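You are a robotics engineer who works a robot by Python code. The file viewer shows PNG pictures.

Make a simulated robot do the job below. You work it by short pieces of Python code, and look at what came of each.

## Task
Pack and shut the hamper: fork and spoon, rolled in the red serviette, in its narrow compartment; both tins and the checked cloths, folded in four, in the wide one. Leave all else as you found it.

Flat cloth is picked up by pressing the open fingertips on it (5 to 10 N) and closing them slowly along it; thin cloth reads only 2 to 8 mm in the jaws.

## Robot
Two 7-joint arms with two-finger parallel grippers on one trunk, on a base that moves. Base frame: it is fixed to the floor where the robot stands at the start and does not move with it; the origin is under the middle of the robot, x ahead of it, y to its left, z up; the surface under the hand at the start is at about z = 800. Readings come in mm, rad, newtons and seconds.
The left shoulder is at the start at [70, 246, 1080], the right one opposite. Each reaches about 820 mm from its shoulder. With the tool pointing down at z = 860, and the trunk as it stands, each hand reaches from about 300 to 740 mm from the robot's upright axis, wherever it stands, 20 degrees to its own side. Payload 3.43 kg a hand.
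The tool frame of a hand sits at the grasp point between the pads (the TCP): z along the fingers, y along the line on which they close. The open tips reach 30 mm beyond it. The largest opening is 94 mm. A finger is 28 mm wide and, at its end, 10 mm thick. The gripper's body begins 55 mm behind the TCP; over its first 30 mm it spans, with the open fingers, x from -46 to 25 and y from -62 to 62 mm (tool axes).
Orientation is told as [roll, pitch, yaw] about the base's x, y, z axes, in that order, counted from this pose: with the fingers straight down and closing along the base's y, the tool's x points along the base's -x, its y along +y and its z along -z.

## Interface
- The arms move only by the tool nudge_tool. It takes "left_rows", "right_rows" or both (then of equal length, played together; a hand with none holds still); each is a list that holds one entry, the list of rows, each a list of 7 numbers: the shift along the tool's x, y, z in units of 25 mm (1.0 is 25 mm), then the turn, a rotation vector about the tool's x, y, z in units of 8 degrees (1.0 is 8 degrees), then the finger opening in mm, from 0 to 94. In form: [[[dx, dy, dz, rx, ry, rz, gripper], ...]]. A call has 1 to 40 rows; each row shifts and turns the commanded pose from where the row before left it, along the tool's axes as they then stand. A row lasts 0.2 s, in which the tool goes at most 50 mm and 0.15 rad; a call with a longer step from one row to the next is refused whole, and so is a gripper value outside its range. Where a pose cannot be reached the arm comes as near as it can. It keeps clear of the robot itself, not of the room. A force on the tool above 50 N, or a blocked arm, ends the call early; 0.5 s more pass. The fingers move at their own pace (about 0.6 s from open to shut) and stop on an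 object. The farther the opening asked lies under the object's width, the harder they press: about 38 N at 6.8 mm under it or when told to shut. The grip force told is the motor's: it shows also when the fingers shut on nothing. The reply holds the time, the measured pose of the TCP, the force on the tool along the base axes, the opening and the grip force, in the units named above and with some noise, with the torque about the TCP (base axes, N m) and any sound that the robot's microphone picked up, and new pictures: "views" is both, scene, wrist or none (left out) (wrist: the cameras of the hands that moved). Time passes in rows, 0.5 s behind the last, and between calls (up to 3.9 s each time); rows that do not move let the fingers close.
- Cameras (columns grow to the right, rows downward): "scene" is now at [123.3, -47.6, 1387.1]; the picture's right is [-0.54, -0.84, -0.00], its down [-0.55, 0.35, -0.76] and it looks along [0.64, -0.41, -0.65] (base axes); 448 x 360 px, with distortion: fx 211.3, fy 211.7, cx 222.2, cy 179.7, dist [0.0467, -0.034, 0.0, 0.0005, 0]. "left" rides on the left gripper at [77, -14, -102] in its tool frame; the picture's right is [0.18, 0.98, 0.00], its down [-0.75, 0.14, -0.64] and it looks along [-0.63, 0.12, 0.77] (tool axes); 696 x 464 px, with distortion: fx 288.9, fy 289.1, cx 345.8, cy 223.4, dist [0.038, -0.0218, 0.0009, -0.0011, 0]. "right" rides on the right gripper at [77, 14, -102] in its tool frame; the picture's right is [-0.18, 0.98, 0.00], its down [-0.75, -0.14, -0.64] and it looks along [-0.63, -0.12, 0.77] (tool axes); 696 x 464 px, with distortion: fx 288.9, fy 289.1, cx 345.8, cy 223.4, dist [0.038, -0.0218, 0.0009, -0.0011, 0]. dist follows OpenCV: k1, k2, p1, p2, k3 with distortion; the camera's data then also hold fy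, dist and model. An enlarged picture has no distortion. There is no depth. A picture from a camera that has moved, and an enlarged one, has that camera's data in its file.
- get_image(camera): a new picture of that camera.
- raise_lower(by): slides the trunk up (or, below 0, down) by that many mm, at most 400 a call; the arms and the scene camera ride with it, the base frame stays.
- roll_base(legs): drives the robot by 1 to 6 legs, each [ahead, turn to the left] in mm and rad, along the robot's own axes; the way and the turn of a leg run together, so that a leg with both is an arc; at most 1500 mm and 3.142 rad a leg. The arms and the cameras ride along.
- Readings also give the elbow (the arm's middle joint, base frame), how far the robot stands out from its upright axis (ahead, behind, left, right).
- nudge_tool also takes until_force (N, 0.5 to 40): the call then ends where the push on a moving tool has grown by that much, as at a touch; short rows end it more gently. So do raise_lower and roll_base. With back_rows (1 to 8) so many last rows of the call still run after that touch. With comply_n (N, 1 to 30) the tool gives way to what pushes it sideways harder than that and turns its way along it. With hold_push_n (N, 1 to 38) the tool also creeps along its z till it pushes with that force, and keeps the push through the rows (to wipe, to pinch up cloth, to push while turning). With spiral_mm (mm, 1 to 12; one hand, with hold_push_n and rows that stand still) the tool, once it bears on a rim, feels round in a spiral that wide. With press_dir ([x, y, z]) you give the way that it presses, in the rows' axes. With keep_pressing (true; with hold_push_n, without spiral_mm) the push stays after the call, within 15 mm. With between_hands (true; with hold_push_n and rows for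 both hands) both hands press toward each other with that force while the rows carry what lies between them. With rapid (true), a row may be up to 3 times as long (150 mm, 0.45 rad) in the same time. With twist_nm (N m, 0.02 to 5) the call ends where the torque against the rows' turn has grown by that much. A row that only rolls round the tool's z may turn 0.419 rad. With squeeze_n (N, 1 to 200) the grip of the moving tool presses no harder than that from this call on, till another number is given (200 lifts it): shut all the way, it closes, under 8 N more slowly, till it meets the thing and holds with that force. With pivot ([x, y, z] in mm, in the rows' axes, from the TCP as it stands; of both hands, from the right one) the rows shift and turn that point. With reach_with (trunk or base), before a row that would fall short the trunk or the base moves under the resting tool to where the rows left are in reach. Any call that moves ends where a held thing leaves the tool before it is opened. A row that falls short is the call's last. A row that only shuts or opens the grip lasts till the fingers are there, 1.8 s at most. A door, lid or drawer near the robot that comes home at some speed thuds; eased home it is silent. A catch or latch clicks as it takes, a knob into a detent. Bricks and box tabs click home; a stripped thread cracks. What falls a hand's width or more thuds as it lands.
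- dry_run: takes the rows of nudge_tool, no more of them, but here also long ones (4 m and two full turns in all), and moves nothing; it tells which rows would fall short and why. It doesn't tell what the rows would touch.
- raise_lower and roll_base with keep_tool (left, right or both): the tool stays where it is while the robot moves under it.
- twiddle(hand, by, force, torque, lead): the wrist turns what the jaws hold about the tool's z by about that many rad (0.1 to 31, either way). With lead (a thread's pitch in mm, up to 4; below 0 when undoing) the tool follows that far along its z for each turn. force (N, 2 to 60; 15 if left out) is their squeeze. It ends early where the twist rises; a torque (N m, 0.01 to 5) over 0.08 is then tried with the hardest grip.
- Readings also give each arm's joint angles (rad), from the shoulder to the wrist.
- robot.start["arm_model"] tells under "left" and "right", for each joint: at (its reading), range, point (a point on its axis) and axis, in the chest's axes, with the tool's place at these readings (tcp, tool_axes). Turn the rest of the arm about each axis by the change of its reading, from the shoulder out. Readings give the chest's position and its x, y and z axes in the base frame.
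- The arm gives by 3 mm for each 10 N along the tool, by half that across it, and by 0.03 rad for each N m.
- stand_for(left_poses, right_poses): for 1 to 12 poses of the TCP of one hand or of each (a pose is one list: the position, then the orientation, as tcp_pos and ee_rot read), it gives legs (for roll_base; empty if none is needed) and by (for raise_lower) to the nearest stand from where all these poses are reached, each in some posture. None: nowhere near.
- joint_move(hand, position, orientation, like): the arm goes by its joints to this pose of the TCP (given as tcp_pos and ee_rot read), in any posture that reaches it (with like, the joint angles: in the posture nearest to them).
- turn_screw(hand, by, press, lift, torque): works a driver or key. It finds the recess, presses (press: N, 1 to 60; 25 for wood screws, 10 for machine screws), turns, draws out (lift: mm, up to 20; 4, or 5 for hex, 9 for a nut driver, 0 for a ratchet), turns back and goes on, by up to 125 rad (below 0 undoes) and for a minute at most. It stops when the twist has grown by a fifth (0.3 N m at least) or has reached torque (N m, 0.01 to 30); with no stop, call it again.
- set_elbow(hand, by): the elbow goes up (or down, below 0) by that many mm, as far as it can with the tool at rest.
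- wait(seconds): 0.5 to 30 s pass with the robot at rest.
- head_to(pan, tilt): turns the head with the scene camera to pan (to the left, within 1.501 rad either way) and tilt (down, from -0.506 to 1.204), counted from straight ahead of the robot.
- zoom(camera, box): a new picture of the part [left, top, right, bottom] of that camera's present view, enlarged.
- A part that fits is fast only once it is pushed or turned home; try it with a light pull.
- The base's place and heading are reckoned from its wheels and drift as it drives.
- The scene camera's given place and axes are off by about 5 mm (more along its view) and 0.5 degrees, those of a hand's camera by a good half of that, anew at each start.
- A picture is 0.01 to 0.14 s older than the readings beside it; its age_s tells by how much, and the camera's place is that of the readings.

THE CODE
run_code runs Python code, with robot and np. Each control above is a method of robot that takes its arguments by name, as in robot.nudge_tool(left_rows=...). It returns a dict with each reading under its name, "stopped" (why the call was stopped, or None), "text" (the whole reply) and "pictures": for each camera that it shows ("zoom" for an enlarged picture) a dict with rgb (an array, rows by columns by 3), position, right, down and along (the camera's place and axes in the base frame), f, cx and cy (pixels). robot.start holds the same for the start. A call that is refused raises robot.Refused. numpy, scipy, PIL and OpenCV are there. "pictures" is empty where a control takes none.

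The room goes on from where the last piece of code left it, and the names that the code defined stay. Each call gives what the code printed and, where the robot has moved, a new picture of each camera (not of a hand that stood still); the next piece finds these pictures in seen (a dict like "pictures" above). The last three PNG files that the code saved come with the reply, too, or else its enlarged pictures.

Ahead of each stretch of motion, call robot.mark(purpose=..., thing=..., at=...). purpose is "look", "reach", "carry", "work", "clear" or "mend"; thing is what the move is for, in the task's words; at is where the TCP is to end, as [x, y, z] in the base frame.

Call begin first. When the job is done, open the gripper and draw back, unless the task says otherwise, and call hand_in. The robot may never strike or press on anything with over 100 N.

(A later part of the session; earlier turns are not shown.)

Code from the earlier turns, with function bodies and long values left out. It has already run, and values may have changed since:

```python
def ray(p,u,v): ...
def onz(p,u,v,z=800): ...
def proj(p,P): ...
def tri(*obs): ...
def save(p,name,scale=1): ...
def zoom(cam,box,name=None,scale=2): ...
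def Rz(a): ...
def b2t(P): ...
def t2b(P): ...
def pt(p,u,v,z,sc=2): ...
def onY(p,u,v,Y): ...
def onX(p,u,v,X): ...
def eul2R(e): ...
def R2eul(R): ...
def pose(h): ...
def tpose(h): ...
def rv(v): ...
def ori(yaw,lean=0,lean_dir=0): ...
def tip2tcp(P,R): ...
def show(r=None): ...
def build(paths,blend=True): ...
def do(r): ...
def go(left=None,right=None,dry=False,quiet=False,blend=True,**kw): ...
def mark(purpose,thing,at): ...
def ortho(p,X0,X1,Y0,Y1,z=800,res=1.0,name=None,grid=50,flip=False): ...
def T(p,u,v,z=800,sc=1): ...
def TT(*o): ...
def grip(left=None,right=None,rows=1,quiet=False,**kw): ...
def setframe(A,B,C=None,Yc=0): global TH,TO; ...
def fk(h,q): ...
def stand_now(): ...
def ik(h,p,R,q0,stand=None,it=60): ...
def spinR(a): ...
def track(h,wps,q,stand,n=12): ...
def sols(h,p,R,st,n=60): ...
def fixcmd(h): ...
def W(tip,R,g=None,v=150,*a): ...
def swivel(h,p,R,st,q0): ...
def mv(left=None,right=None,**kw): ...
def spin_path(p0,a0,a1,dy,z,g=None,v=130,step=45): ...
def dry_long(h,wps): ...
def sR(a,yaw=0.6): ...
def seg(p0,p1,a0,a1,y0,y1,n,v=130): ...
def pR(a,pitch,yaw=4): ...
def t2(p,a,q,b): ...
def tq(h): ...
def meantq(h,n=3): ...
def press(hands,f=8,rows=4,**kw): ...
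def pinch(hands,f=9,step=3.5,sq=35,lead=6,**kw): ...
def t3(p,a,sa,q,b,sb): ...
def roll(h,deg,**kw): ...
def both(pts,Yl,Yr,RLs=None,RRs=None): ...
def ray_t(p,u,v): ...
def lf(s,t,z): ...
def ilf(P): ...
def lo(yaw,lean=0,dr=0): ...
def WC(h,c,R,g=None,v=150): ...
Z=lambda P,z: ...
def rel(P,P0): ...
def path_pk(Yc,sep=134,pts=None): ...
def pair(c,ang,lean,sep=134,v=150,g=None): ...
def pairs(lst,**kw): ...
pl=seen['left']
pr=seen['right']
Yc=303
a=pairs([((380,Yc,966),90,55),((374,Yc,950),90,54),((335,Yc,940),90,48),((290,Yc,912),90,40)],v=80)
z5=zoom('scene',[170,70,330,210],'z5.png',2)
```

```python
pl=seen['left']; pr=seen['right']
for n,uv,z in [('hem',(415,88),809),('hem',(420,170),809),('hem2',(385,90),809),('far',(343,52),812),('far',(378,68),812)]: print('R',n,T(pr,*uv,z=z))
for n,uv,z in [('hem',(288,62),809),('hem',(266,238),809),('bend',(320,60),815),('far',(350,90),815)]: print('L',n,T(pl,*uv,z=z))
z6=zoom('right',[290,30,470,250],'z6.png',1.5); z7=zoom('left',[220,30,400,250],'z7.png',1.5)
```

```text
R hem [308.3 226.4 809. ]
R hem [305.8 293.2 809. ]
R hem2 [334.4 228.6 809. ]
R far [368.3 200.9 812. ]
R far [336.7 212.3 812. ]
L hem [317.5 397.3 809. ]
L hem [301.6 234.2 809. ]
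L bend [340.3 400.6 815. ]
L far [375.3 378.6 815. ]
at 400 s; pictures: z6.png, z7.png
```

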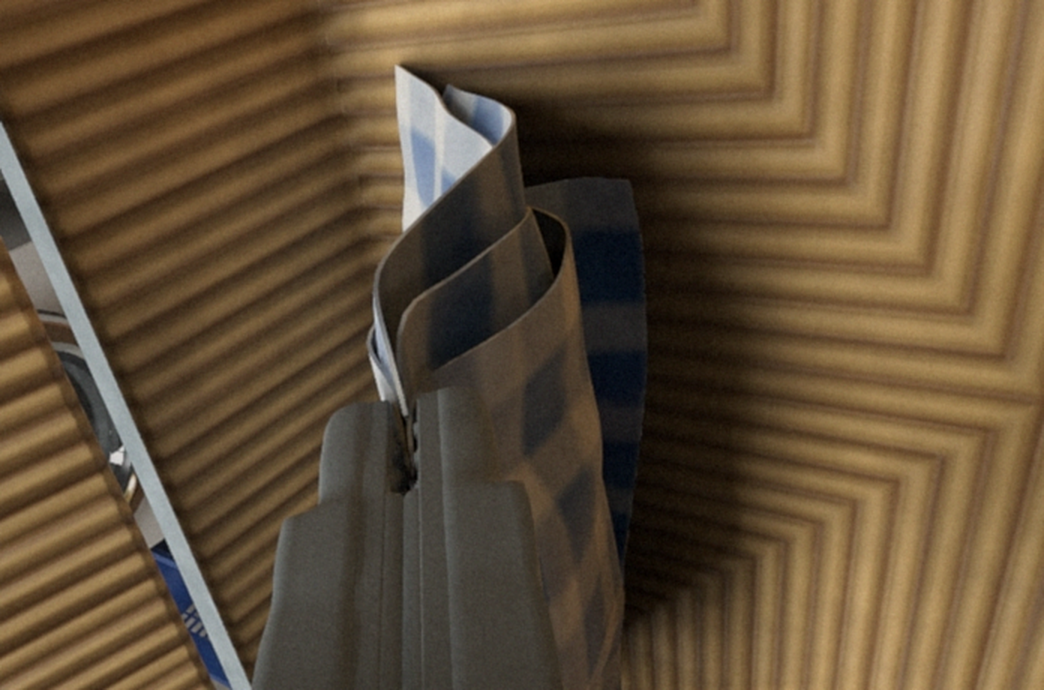

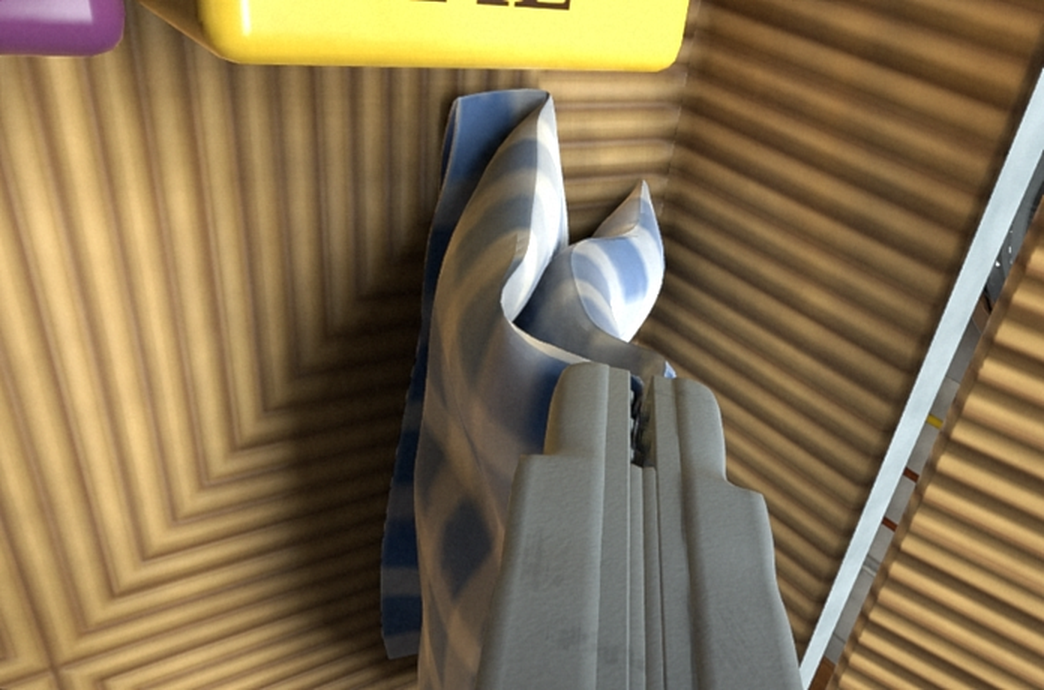

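```python
a=pairs([((240,Yc,918),90,36),((192,Yc,920),90,32)],v=80)
mark('carry','blue checked cloth',pairs([((180,Yc,828),90,20)])['right'][0][0])
r=mv(**a)
z6=zoom('right',[200,0,470,250],'z6.png',1.5); z7=zoom('left',[220,0,490,250],'z7.png',1.5)
```

```text
left tcp [176.  370.2 945.4] tip [191.8 370.2 919.9] z [ 53.   0. -85.] x [  0. 100.   0.] w 1.9 gf 37.7 F [0.2 0.3 2.5] q [1.84, -0.32, 1.27, 0.95, -1.07, -1.89, 0.86] elb [ 119.3  701.3 1145. ]
right tcp [176.1 236.3 945.6] tip [192.  236.3 920.2] z [ 53.  -0. -85.] x [  -0. -100.   -0.] w 3.0 gf 7.6 F [0.4 2.3 0.3] q [1.28, 0.87, 2.03, 1.57, -1.36, -1.48, -1.1] elb [-253.3  253.5 1036. ]
base [-225.1  779.8] 325.8 chest z 1083.6 t 402.1
>> left joints allow a turn about the tool's z of: [3.84, -1.745]
>> right joints allow a turn about the tool's z of: [4.189, -1.92]
at 402 s; pictures: scene, right, left, z6.png, z7.png
```

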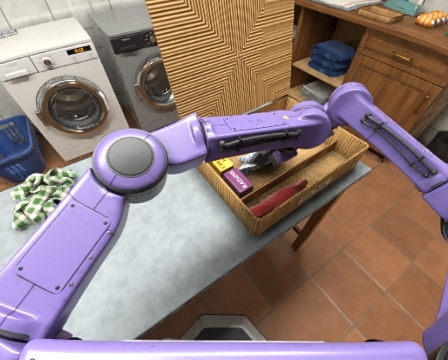

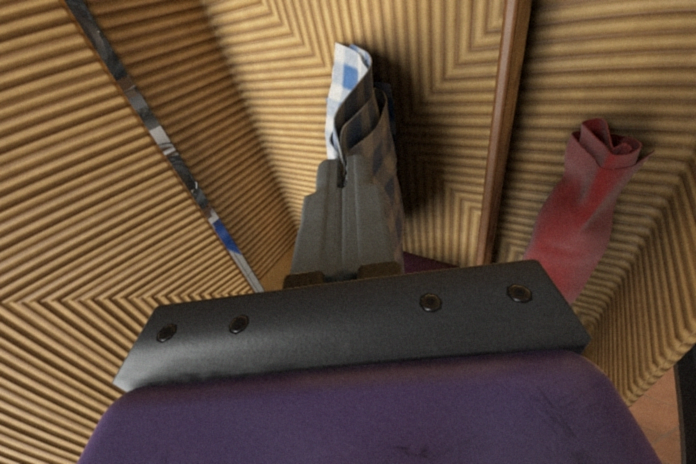

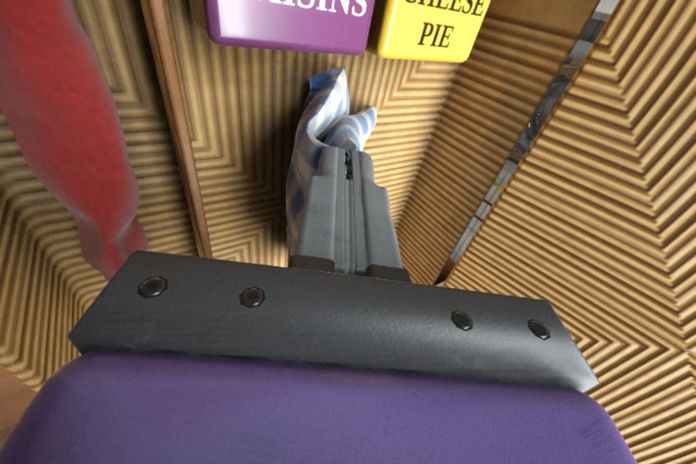

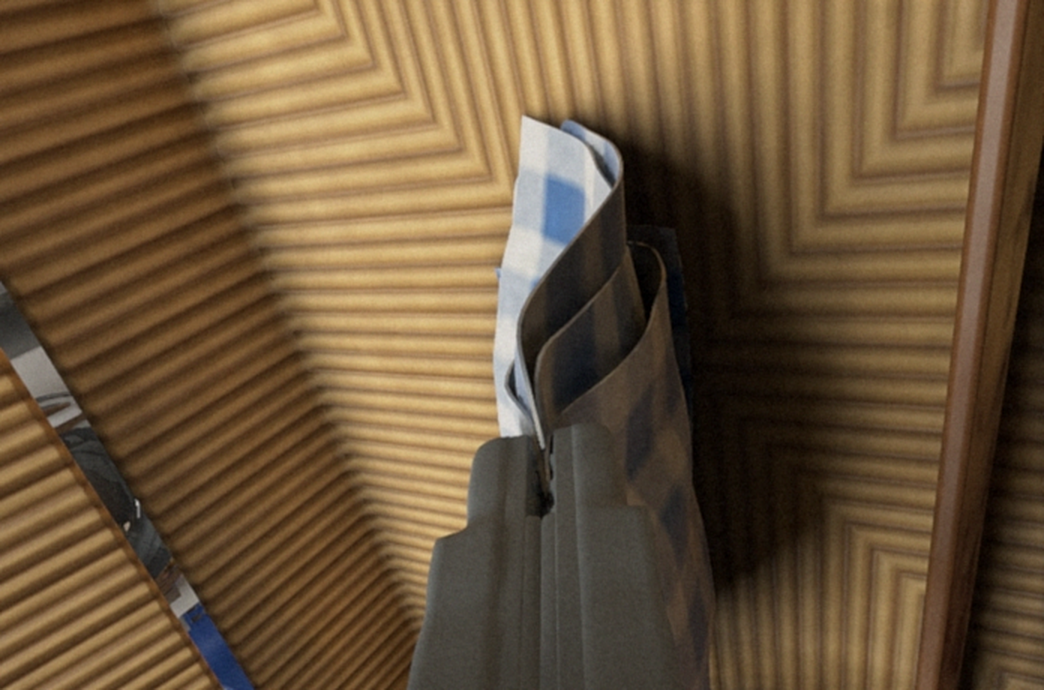

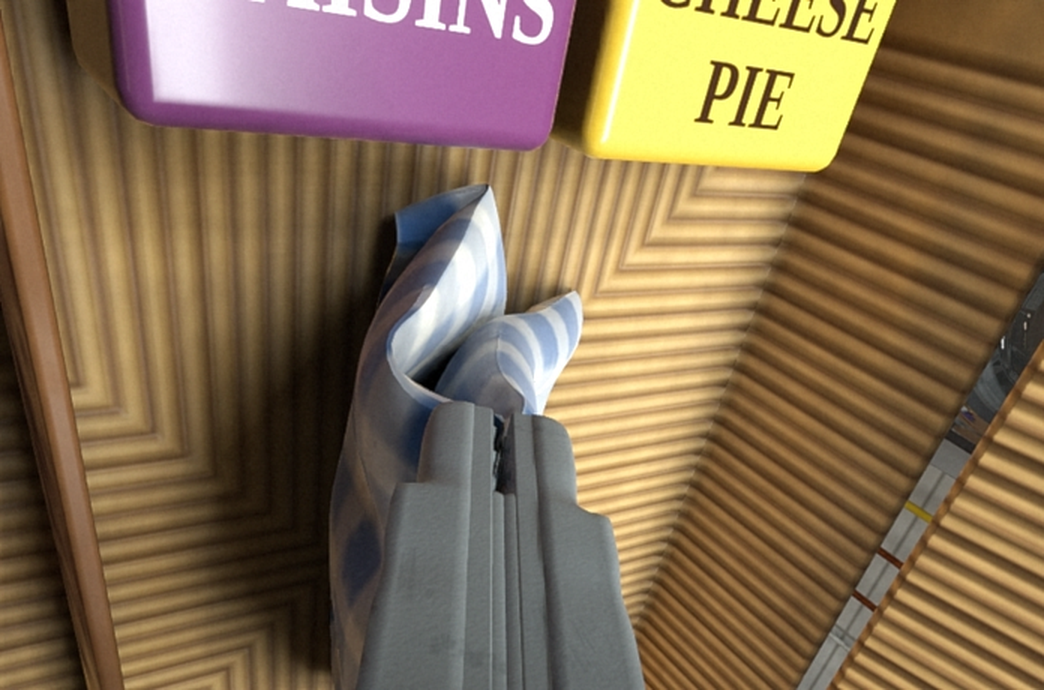

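```python
a=pairs([((175,Yc,975),90,25),((120,Yc,1035),90,15)],v=110)
mark('mend','blue checked cloth (tucked hem)',a['right'][-1][0])
r=mv(**a)
z6=zoom('right',[250,0,520,250],'z6.png',1.5); z7=zoom('left',[180,0,450,250],'z7.png',1.5)
z5=zoom('scene',[210,110,340,240],'z5.png',2)
```

```text
left tcp [ 112.3  370.5 1064.1] tip [ 120.   370.5 1035.1] z [ 26.   0. -97.] x [  0. 100.   0.] w 1.9 gf 37.9 F [-0.3  0.8  1. ] q [1.96, -0.38, 1.58, 0.74, -0.69, -2.23, 0.92] elb [  92.9  698.7 1181. ]
right tcp [ 112.3  236.1 1064.1] tip [ 120.   236.2 1035.1] z [ 26.   0. -97.] x [  -0. -100.   -0.] w 3.0 gf 8.2 F [ 0.6  1.7 -0.6] q [1.66, 0.85, 1.92, 1.48, -0.82, -2.14, -0.79] elb [-243.9  252.4 1112. ]
base [-225.1  779.8] 325.8 chest z 1083.1 t 404.6
>> left joints allow a turn about the tool's z of: [1.571, 0.0]
>> right joints allow a turn about the tool's z of: [5.061, -2.618]
at 406 s; pictures: scene, right, left, z6.png, z7.png, z5.png
```

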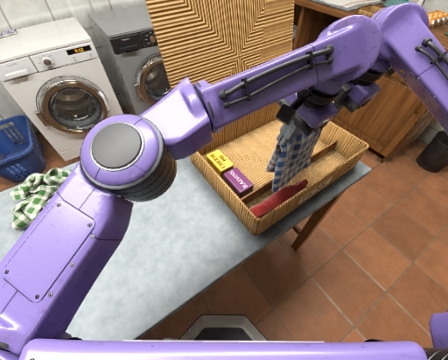

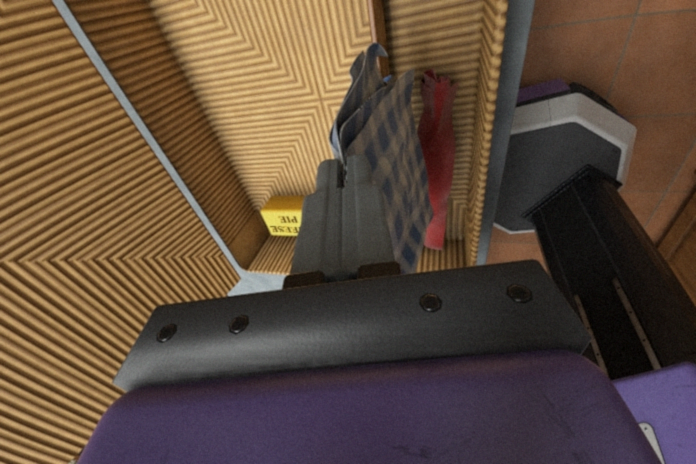

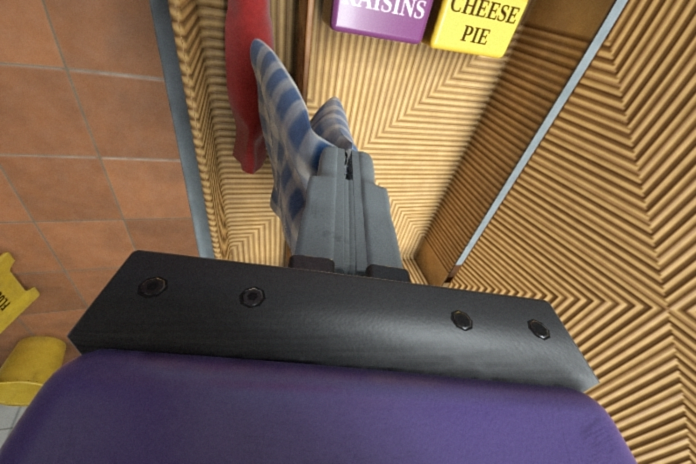

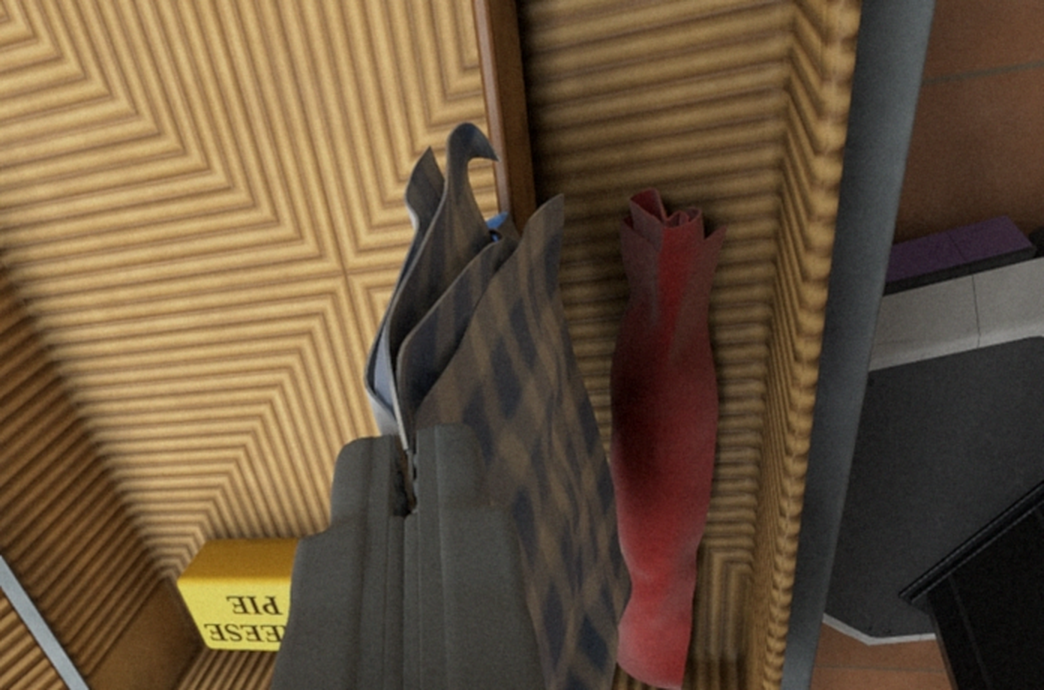

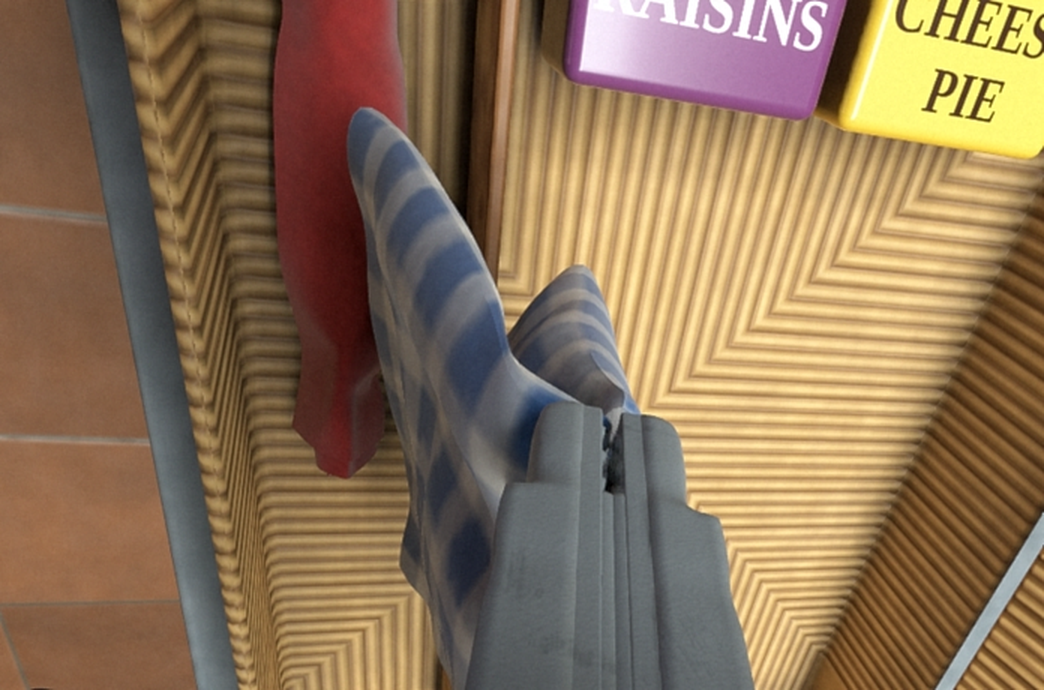

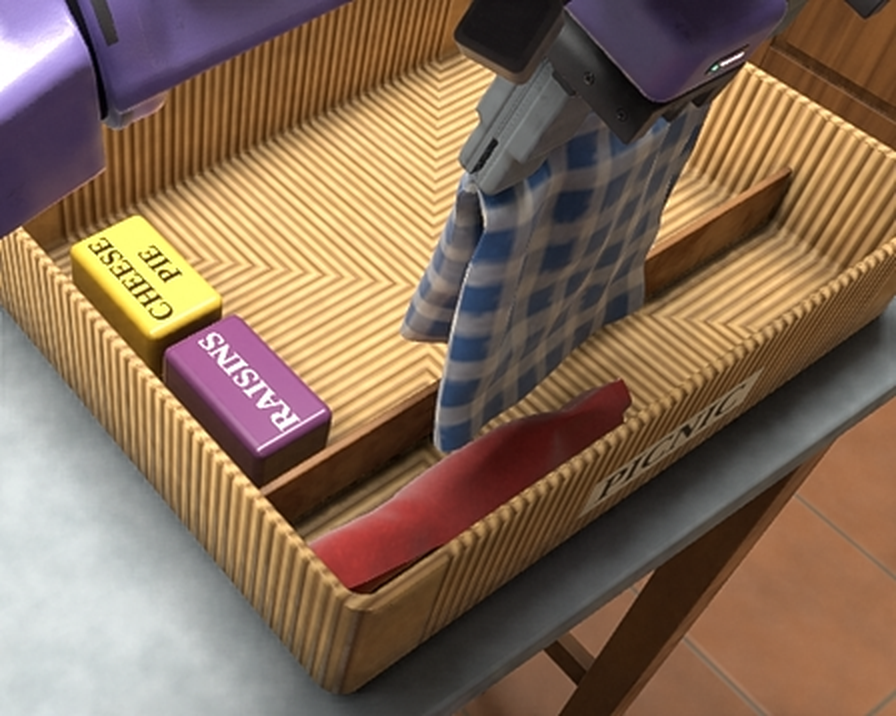

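```python
pr=seen['right']
print('column at chest bottom',T(pr,610,378,z=936),T(pr,690,365,z=936),T(pr,578,325,z=800),T(pr,578,325,z=700))
import io,contextlib
def tryp(a):
    b=io.StringIO()
    with contextlib.redirect_stdout(b): d=go(dry=True,**a)
    return b.getvalue()[:330]
for le in (15,25,30,35):
    a=pairs([((82,Yc,1005),90,15),((100,Yc,975),90,15),((150,Yc,970),90,17),((198,Yc,950),90,min(le,20)),((232,Yc,912),90,le),((255,Yc,878),90,le),((288,Yc,848),90,le),((300,Yc,824),90,le)],v=100)
    print(le,tryp(a))
```

```text
column at chest bottom [-140.   609.3  936. ] [-198.1  552.6  936. ] [-166.   705.2  800. ] [-232.5  857.7  700. ]
15 dry 19 rows: ['left hand would fall short: row 18 (row 18: joint 2 at its end (1 is at the shoulder); short by 20.0 mm and 0.0 rad; no clear posture reaches the last pose from here; it does with the base 100.0 mm ahead and 0.0 to the left; it does with the tool turned by [0.489, 0.175, -0.087] rad about the base axes; with reach
25 dry 19 rows: ['every row is in reach']

30 dry 19 rows: ['every row is in reach']

35 dry 19 rows: ['every row is in reach']
at 406 s; pictures: scene
```

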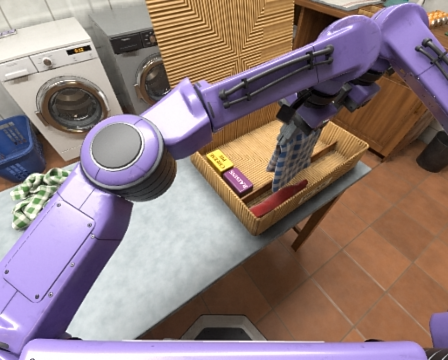

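```python
le=23
seq=[((82,Yc,1008),90,15),((98,Yc,976),90,15),((150,Yc,970),90,17),((198,Yc,950),90,20),((232,Yc,912),90,le),((252,Yc,882),90,le),((288,Yc,848),90,le),((300,Yc,824),90,le)]
print(tryp(pairs(seq,v=100)))
a=pairs(seq[:6],v=100)
mark('carry','blue checked cloth',pairs(seq)['right'][-1][0])
r=mv(**a)
z6=zoom('right',[250,0,560,250],'z6.png',1.5); z7=zoom('left',[140,0,450,250],'z7.png',1.5)
```

```text
dry 19 rows: ['every row is in reach']

left tcp [240.4 370.7 909.9] tip [252.1 370.7 882.3] z [ 39.  -0. -92.] x [  0. 100.  -0.] w 1.9 gf 38.1 F [-0.8  0.5  1.8] q [1.67, -0.27, 1.38, 0.73, -1.18, -1.81, 0.59] elb [ 136.4  705.  1104. ]
right tcp [240.1 236.3 910. ] tip [251.7 236.4 882.3] z [ 39.   0. -92.] x [   0. -100.    0.] w 3.0 gf 8.3 F [0.8 1.9 0.2] q [1.36, 0.54, 1.95, 1.13, -1.35, -1.59, -1.17] elb [-162.3  285.7 1039. ]
base [-225.1  779.8] 325.8 chest z 1082.7 t 409.3
>> left joints allow a turn about the tool's z of: [3.491, -2.443]
>> right joints allow a turn about the tool's z of: [4.189, -1.745]
at 409 s; pictures: scene, right, left, z6.png, z7.png
```

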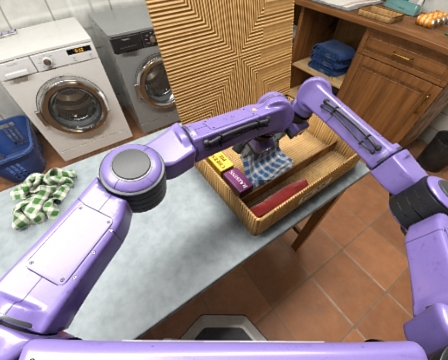

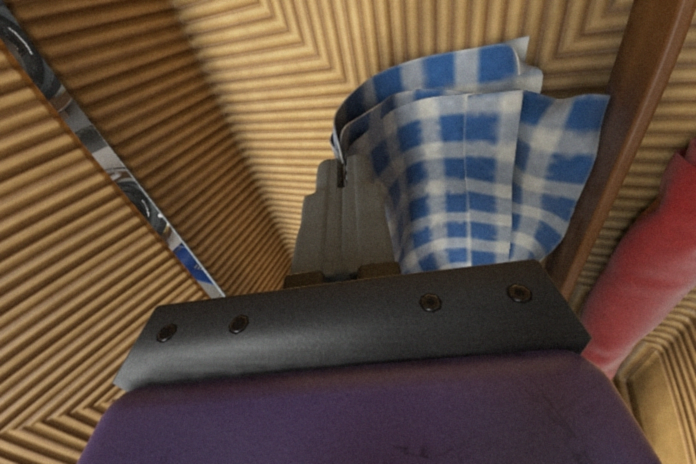

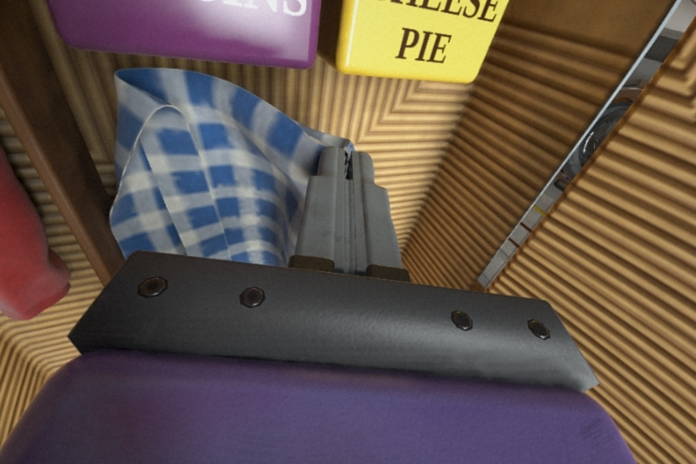

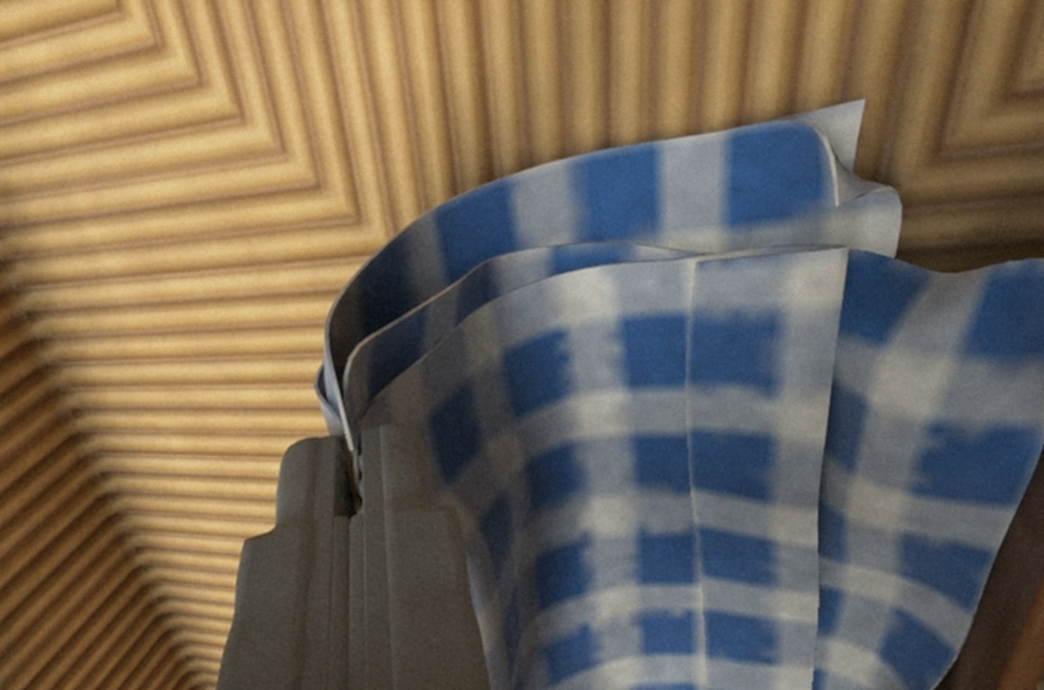

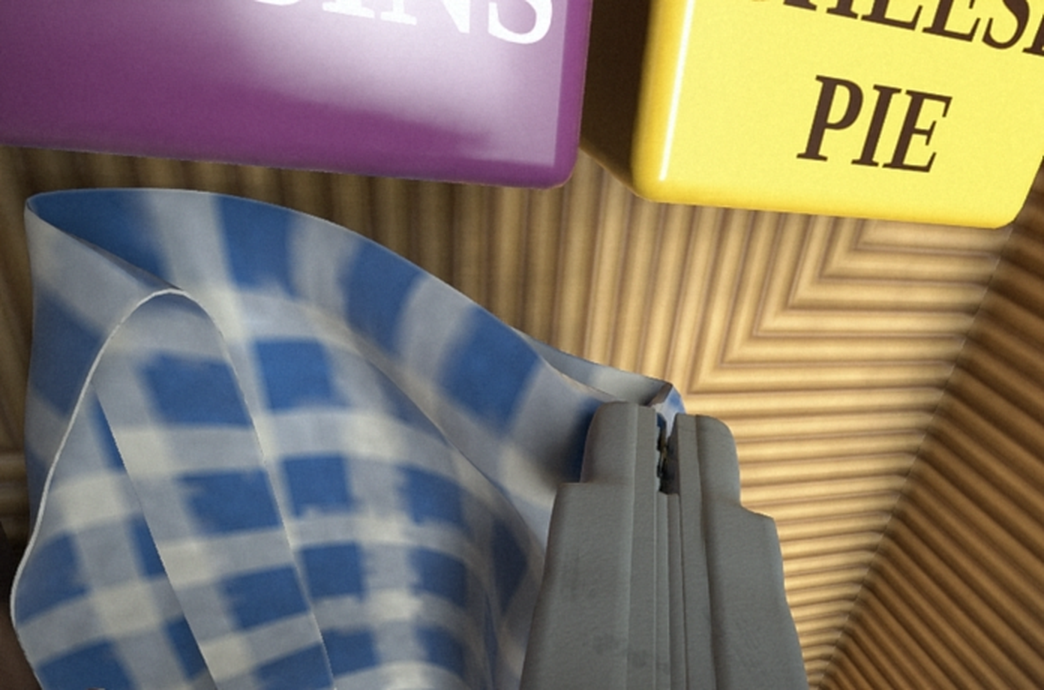

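```python
z5=zoom('scene',[225,130,310,200],'z5.png',2.4)
z6=zoom('right',[400,20,660,290],'z6.png',1.5); z7=zoom('left',[70,40,330,280],'z7.png',1.5)
```

```text
at 409 s; pictures: z5.png, z6.png, z7.png
```

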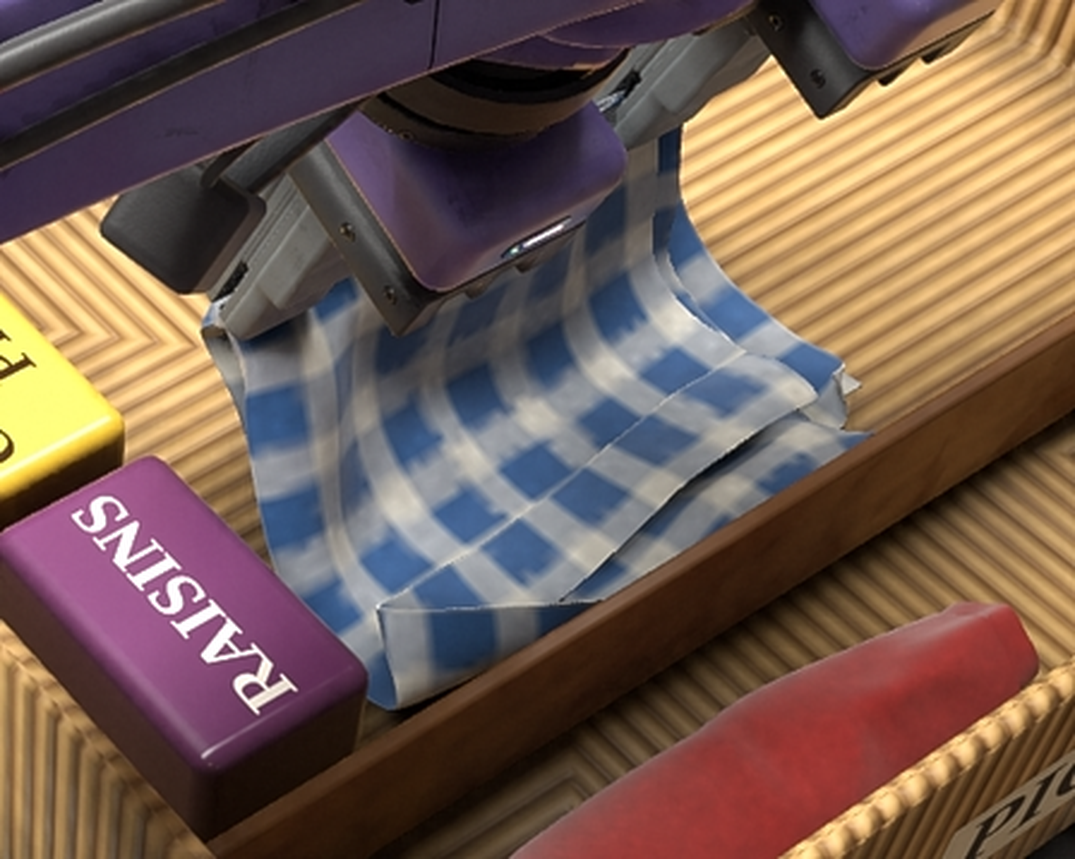

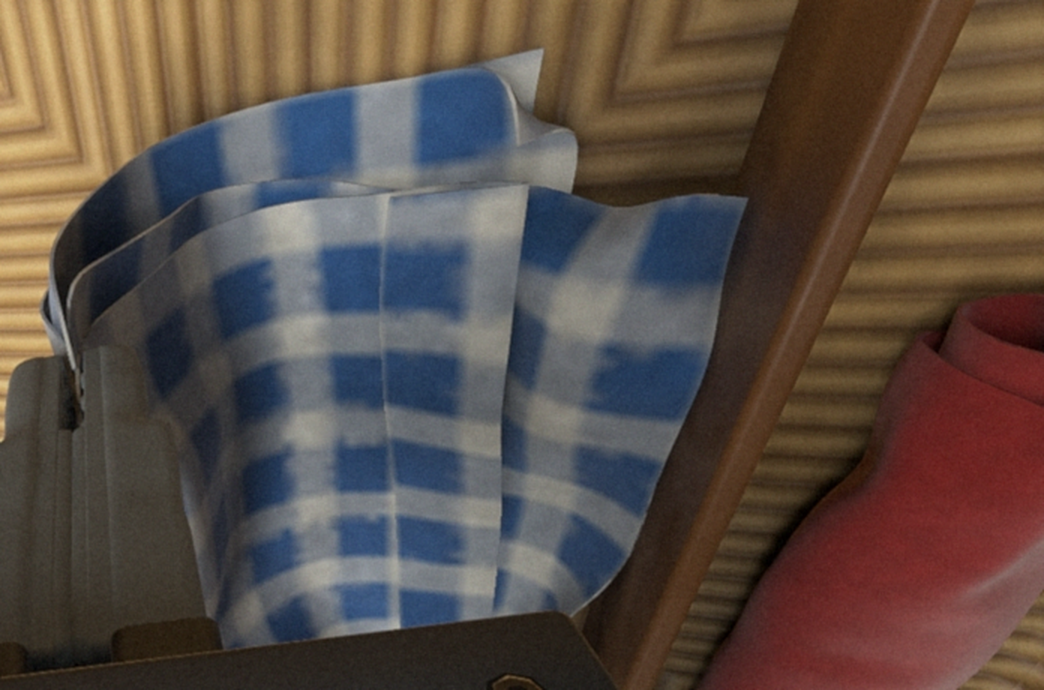

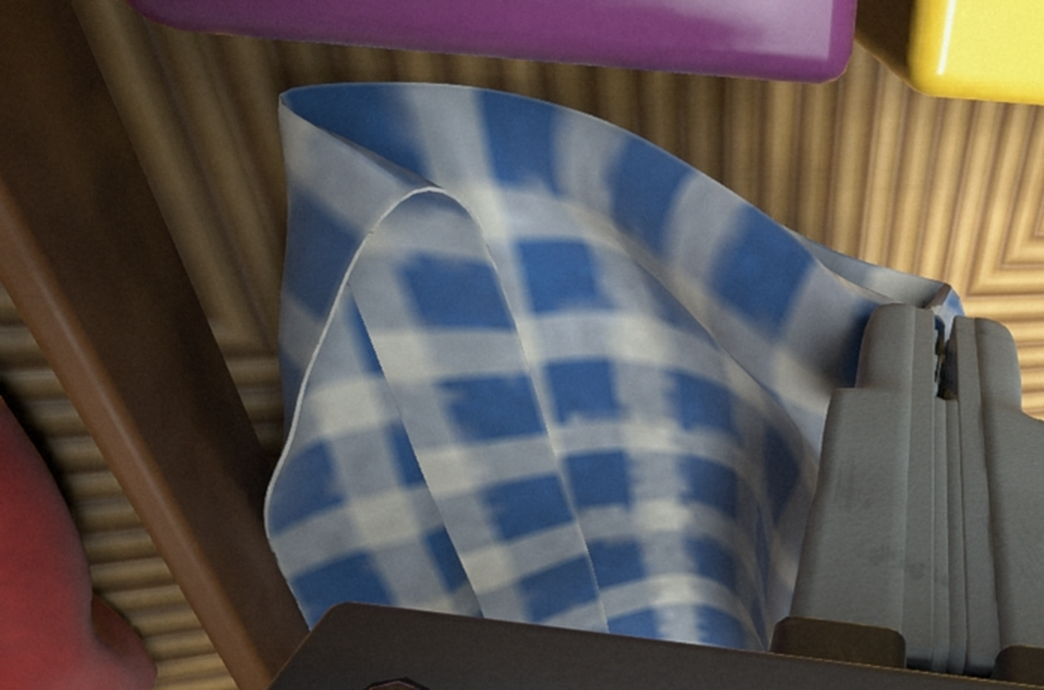

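```python
a=pairs([((215,Yc,960),90,22),((160,Yc,1040),90,17),((105,Yc,1055),90,15)],v=140)
mark('mend','blue checked cloth (flipped hem)',a['right'][-1][0])
r=mv(**a)
z6=zoom('right',[250,0,520,250],'z6.png',1.5); z7=zoom('left',[180,0,450,250],'z7.png',1.5)
z5=zoom('scene',[240,100,360,220],'z5.png',2)
```

```text
dry 10 rows: ["left hand would fall short: row 8, 9, 10 (row 8: the arm would meet the robot's body; short by 3.0 mm and 0.0 rad; the last pose is in reach with the trunk moved by 150.0 mm; with reach_with the robot looks for a place from which the rows are in reach)"]

Traceback (most recent call last):
  File "code145", line 3, in <module>
    r=mv(**a)
  File "code39", line 7, in mv
    print(b.getvalue()); raise RuntimeError('not in reach')
                         ^^^^^^^^^^^^^^^^^^^^^^^^^^^^^^^^^^
RuntimeError: not in reach
at 409 s; pictures: scene
```

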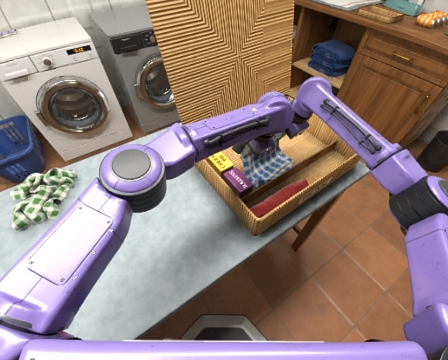

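```python
a=pairs([((215,Yc,950),90,22),((165,Yc,1015),90,17),((120,Yc,1028),90,14)],v=140)
r=mv(**a)
z6=zoom('right',[250,0,520,250],'z6.png',1.5); z7=zoom('left',[180,0,450,250],'z7.png',1.5)
z5=zoom('scene',[240,100,360,220],'z5.png',2)
```

```text
left tcp [ 113.   370.3 1057.5] tip [ 120.2  370.4 1028.4] z [ 24.   0. -97.] x [  0. 100.   0.] w 1.9 gf 37.6 F [0.5 0.3 0.9] q [1.94, -0.37, 1.58, 0.75, -0.7, -2.23, 0.92] elb [  95.6  697.7 1177. ]
right tcp [ 113.   236.2 1057.5] tip [ 120.2  236.2 1028.4] z [ 24.   0. -97.] x [  -0. -100.   -0.] w 3.0 gf 8.2 F [ 0.7  1.7 -0.8] q [1.65, 0.84, 1.92, 1.47, -0.82, -2.15, -0.78] elb [-240.7  252.8 1110. ]
base [-225.1  779.8] 325.8 chest z 1083.2 t 411.9
>> left joints allow a turn about the tool's z of: [1.92, -0.524]
>> right joints allow a turn about the tool's z of: [5.061, -2.618]
at 413 s; pictures: scene, right, left, z6.png, z7.png, z5.png
```

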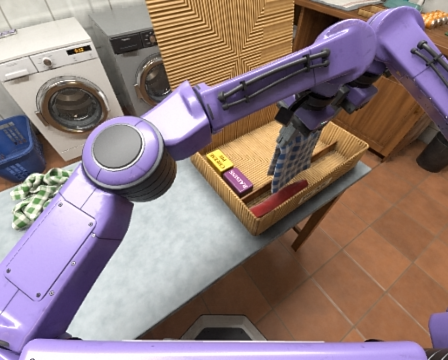

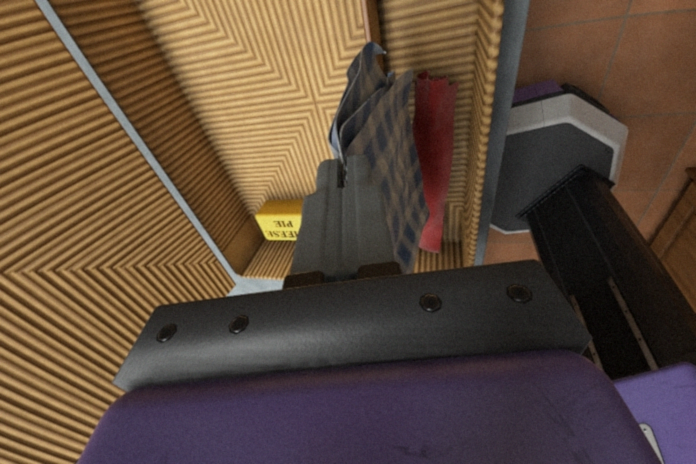

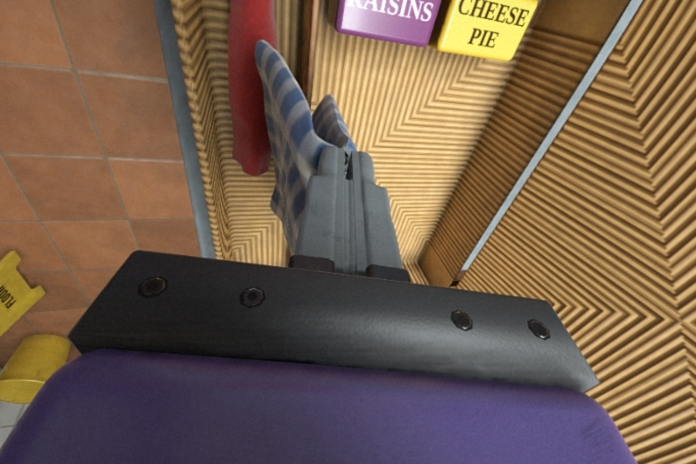

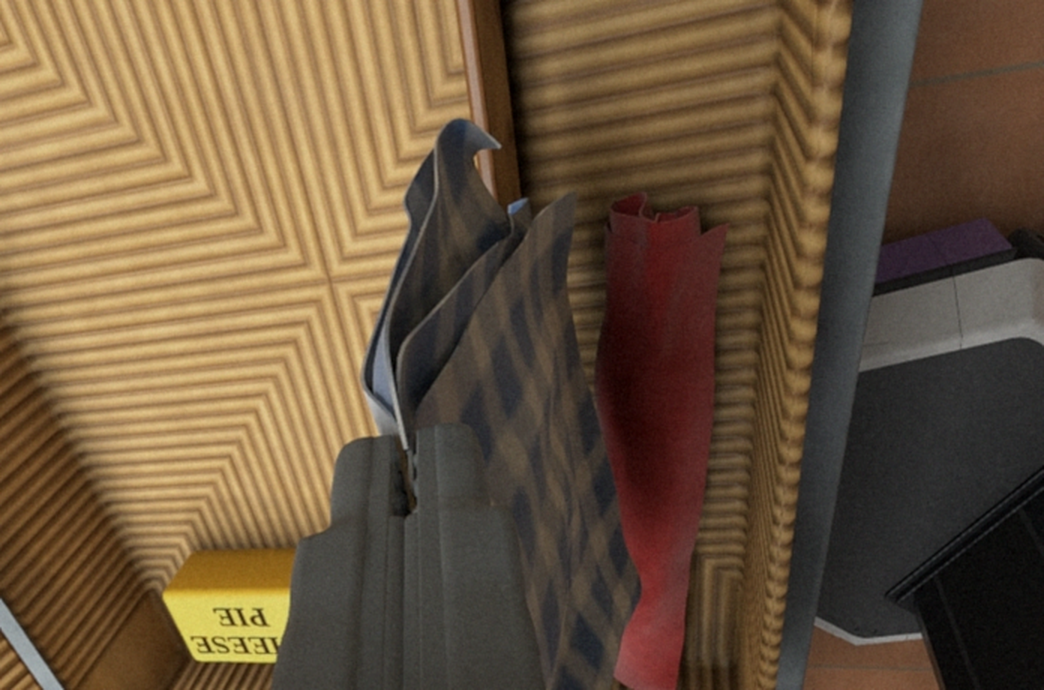

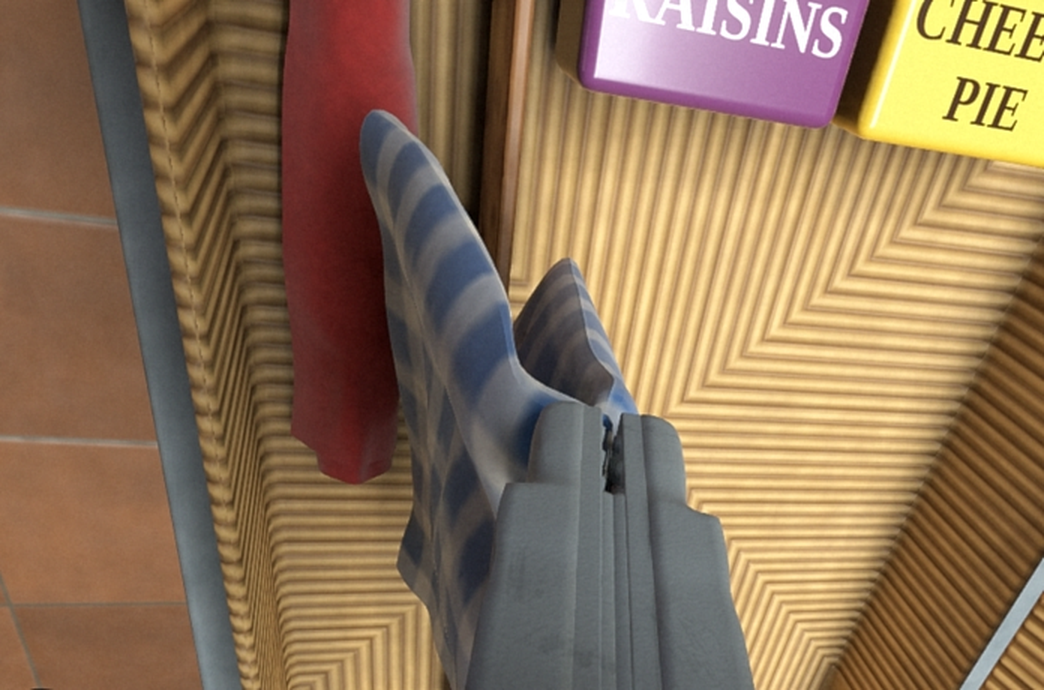

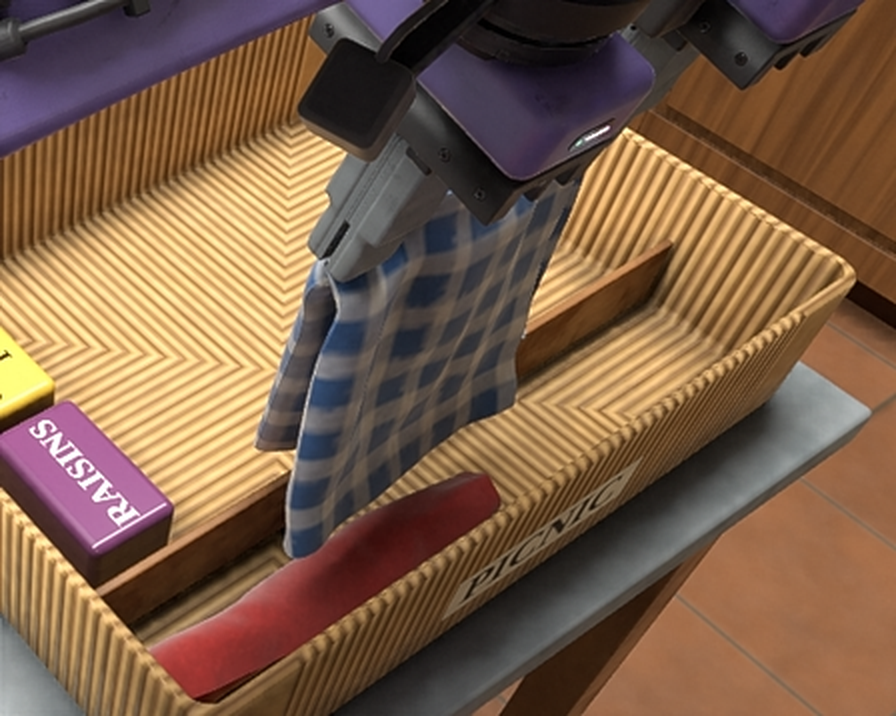

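```python
print('serv end',t3(z6,(632,196),1.5,z5,(470,473),2), t3(z6,(632,196),1.5,z7,(352,478),1.5), t3(z6,(728,226),1.5,z7,(292,432),1.5))
print('near R',t3(z6,(573,193),1.5,z5,(516,400),2),t3(z6,(573,193),1.5,z7,(399,565),1.5))
print('near L',t3(z7,(375,112),1.5,z5,(298,557),2),'far L',t3(z7,(568,260),1.5,z5,(257,448),2))
print('far R',[T(z6,462/1.5,120/1.5,z=z) for z in (870,880,890)],[T(z6,432/1.5,150/1.5,z=z) for z in (870,880,890)])
print('div',T(z6,480/1.5,100/1.5,z=860),T(z7,515/1.5,100/1.5,z=860))
```

```text
serv end (array([ 89.5, 242.9, 828.1]), [0.8, 0.8]) (array([ 81.7, 244. , 823.7]), [7.2, 7.2]) (array([ 52.3, 261.1, 814.1]), [2.5, 2.5])
near R (array([ 98.9, 225.8, 874.5]), [5.8, 5.8]) (array([ 99.1, 228.9, 868.7]), [5.9, 5.9])
near L (array([ 80. , 399.2, 887.1]), [3.0, 3.0]) far L (array([142.8, 365.3, 880.9]), [1.6, 1.6])
far R [array([137.4, 203.5, 870. ]), array([135.2, 201.9, 880. ]), array([133. , 200.3, 890. ])] [array([148.3, 210.3, 870. ]), array([145.7, 208.5, 880. ]), array([143.1, 206.7, 890. ])]
div [133.1 200.6 860. ] [125.2 405.8 860. ]
at 413 s; pictures: none, as the robot has not moved
```

```python
le=23; Yc=302
seq=[((92,Yc,1022),90,14),((95,Yc,1004),90,15),((140,Yc,996),90,17),((182,Yc,974),90,19),((218,Yc,940),90,21),((255,Yc,897),90,le),((290,Yc,855),90,le)]
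a=pairs(seq,v=90)
mark('carry','blue checked cloth',pairs([((305,Yc,825),90,le)])['right'][-1][0])
r=mv(**a)
z6=zoom('right',[300,10,696,290],'z6.png',1.5); z7=zoom('left',[0,20,400,300],'z7.png',1.5)
z5=zoom('scene',[220,125,305,195],'z5.png',2.2)
```

```text
left tcp [278.2 369.4 883.1] tip [289.9 369.4 855.5] z [ 39.   0. -92.] x [ -0. 100.   0.] w 1.9 gf 38.0 F [-1.1 -0.1  2. ] q [1.59, -0.34, 1.33, 0.49, -1.22, -1.71, 0.4] elb [ 119.6  693.7 1083. ]
right tcp [277.8 235.1 882.2] tip [289.4 235.2 854.5] z [ 39.   0. -92.] x [  -0. -100.   -0.] w 3.0 gf 7.3 F [ 0.8  2.6 -0.3] q [1.36, 0.37, 1.95, 0.86, -1.41, -1.52, -1.29] elb [-121.   315.4 1036. ]
base [-225.1  779.8] 325.8 chest z 1083.2 t 417.5
>> left joints allow a turn about the tool's z of: [3.316, -2.618]
>> right joints allow a turn about the tool's z of: [4.363, -1.571]
at 417 s; pictures: scene, right, left, z6.png, z7.png, z5.png
```

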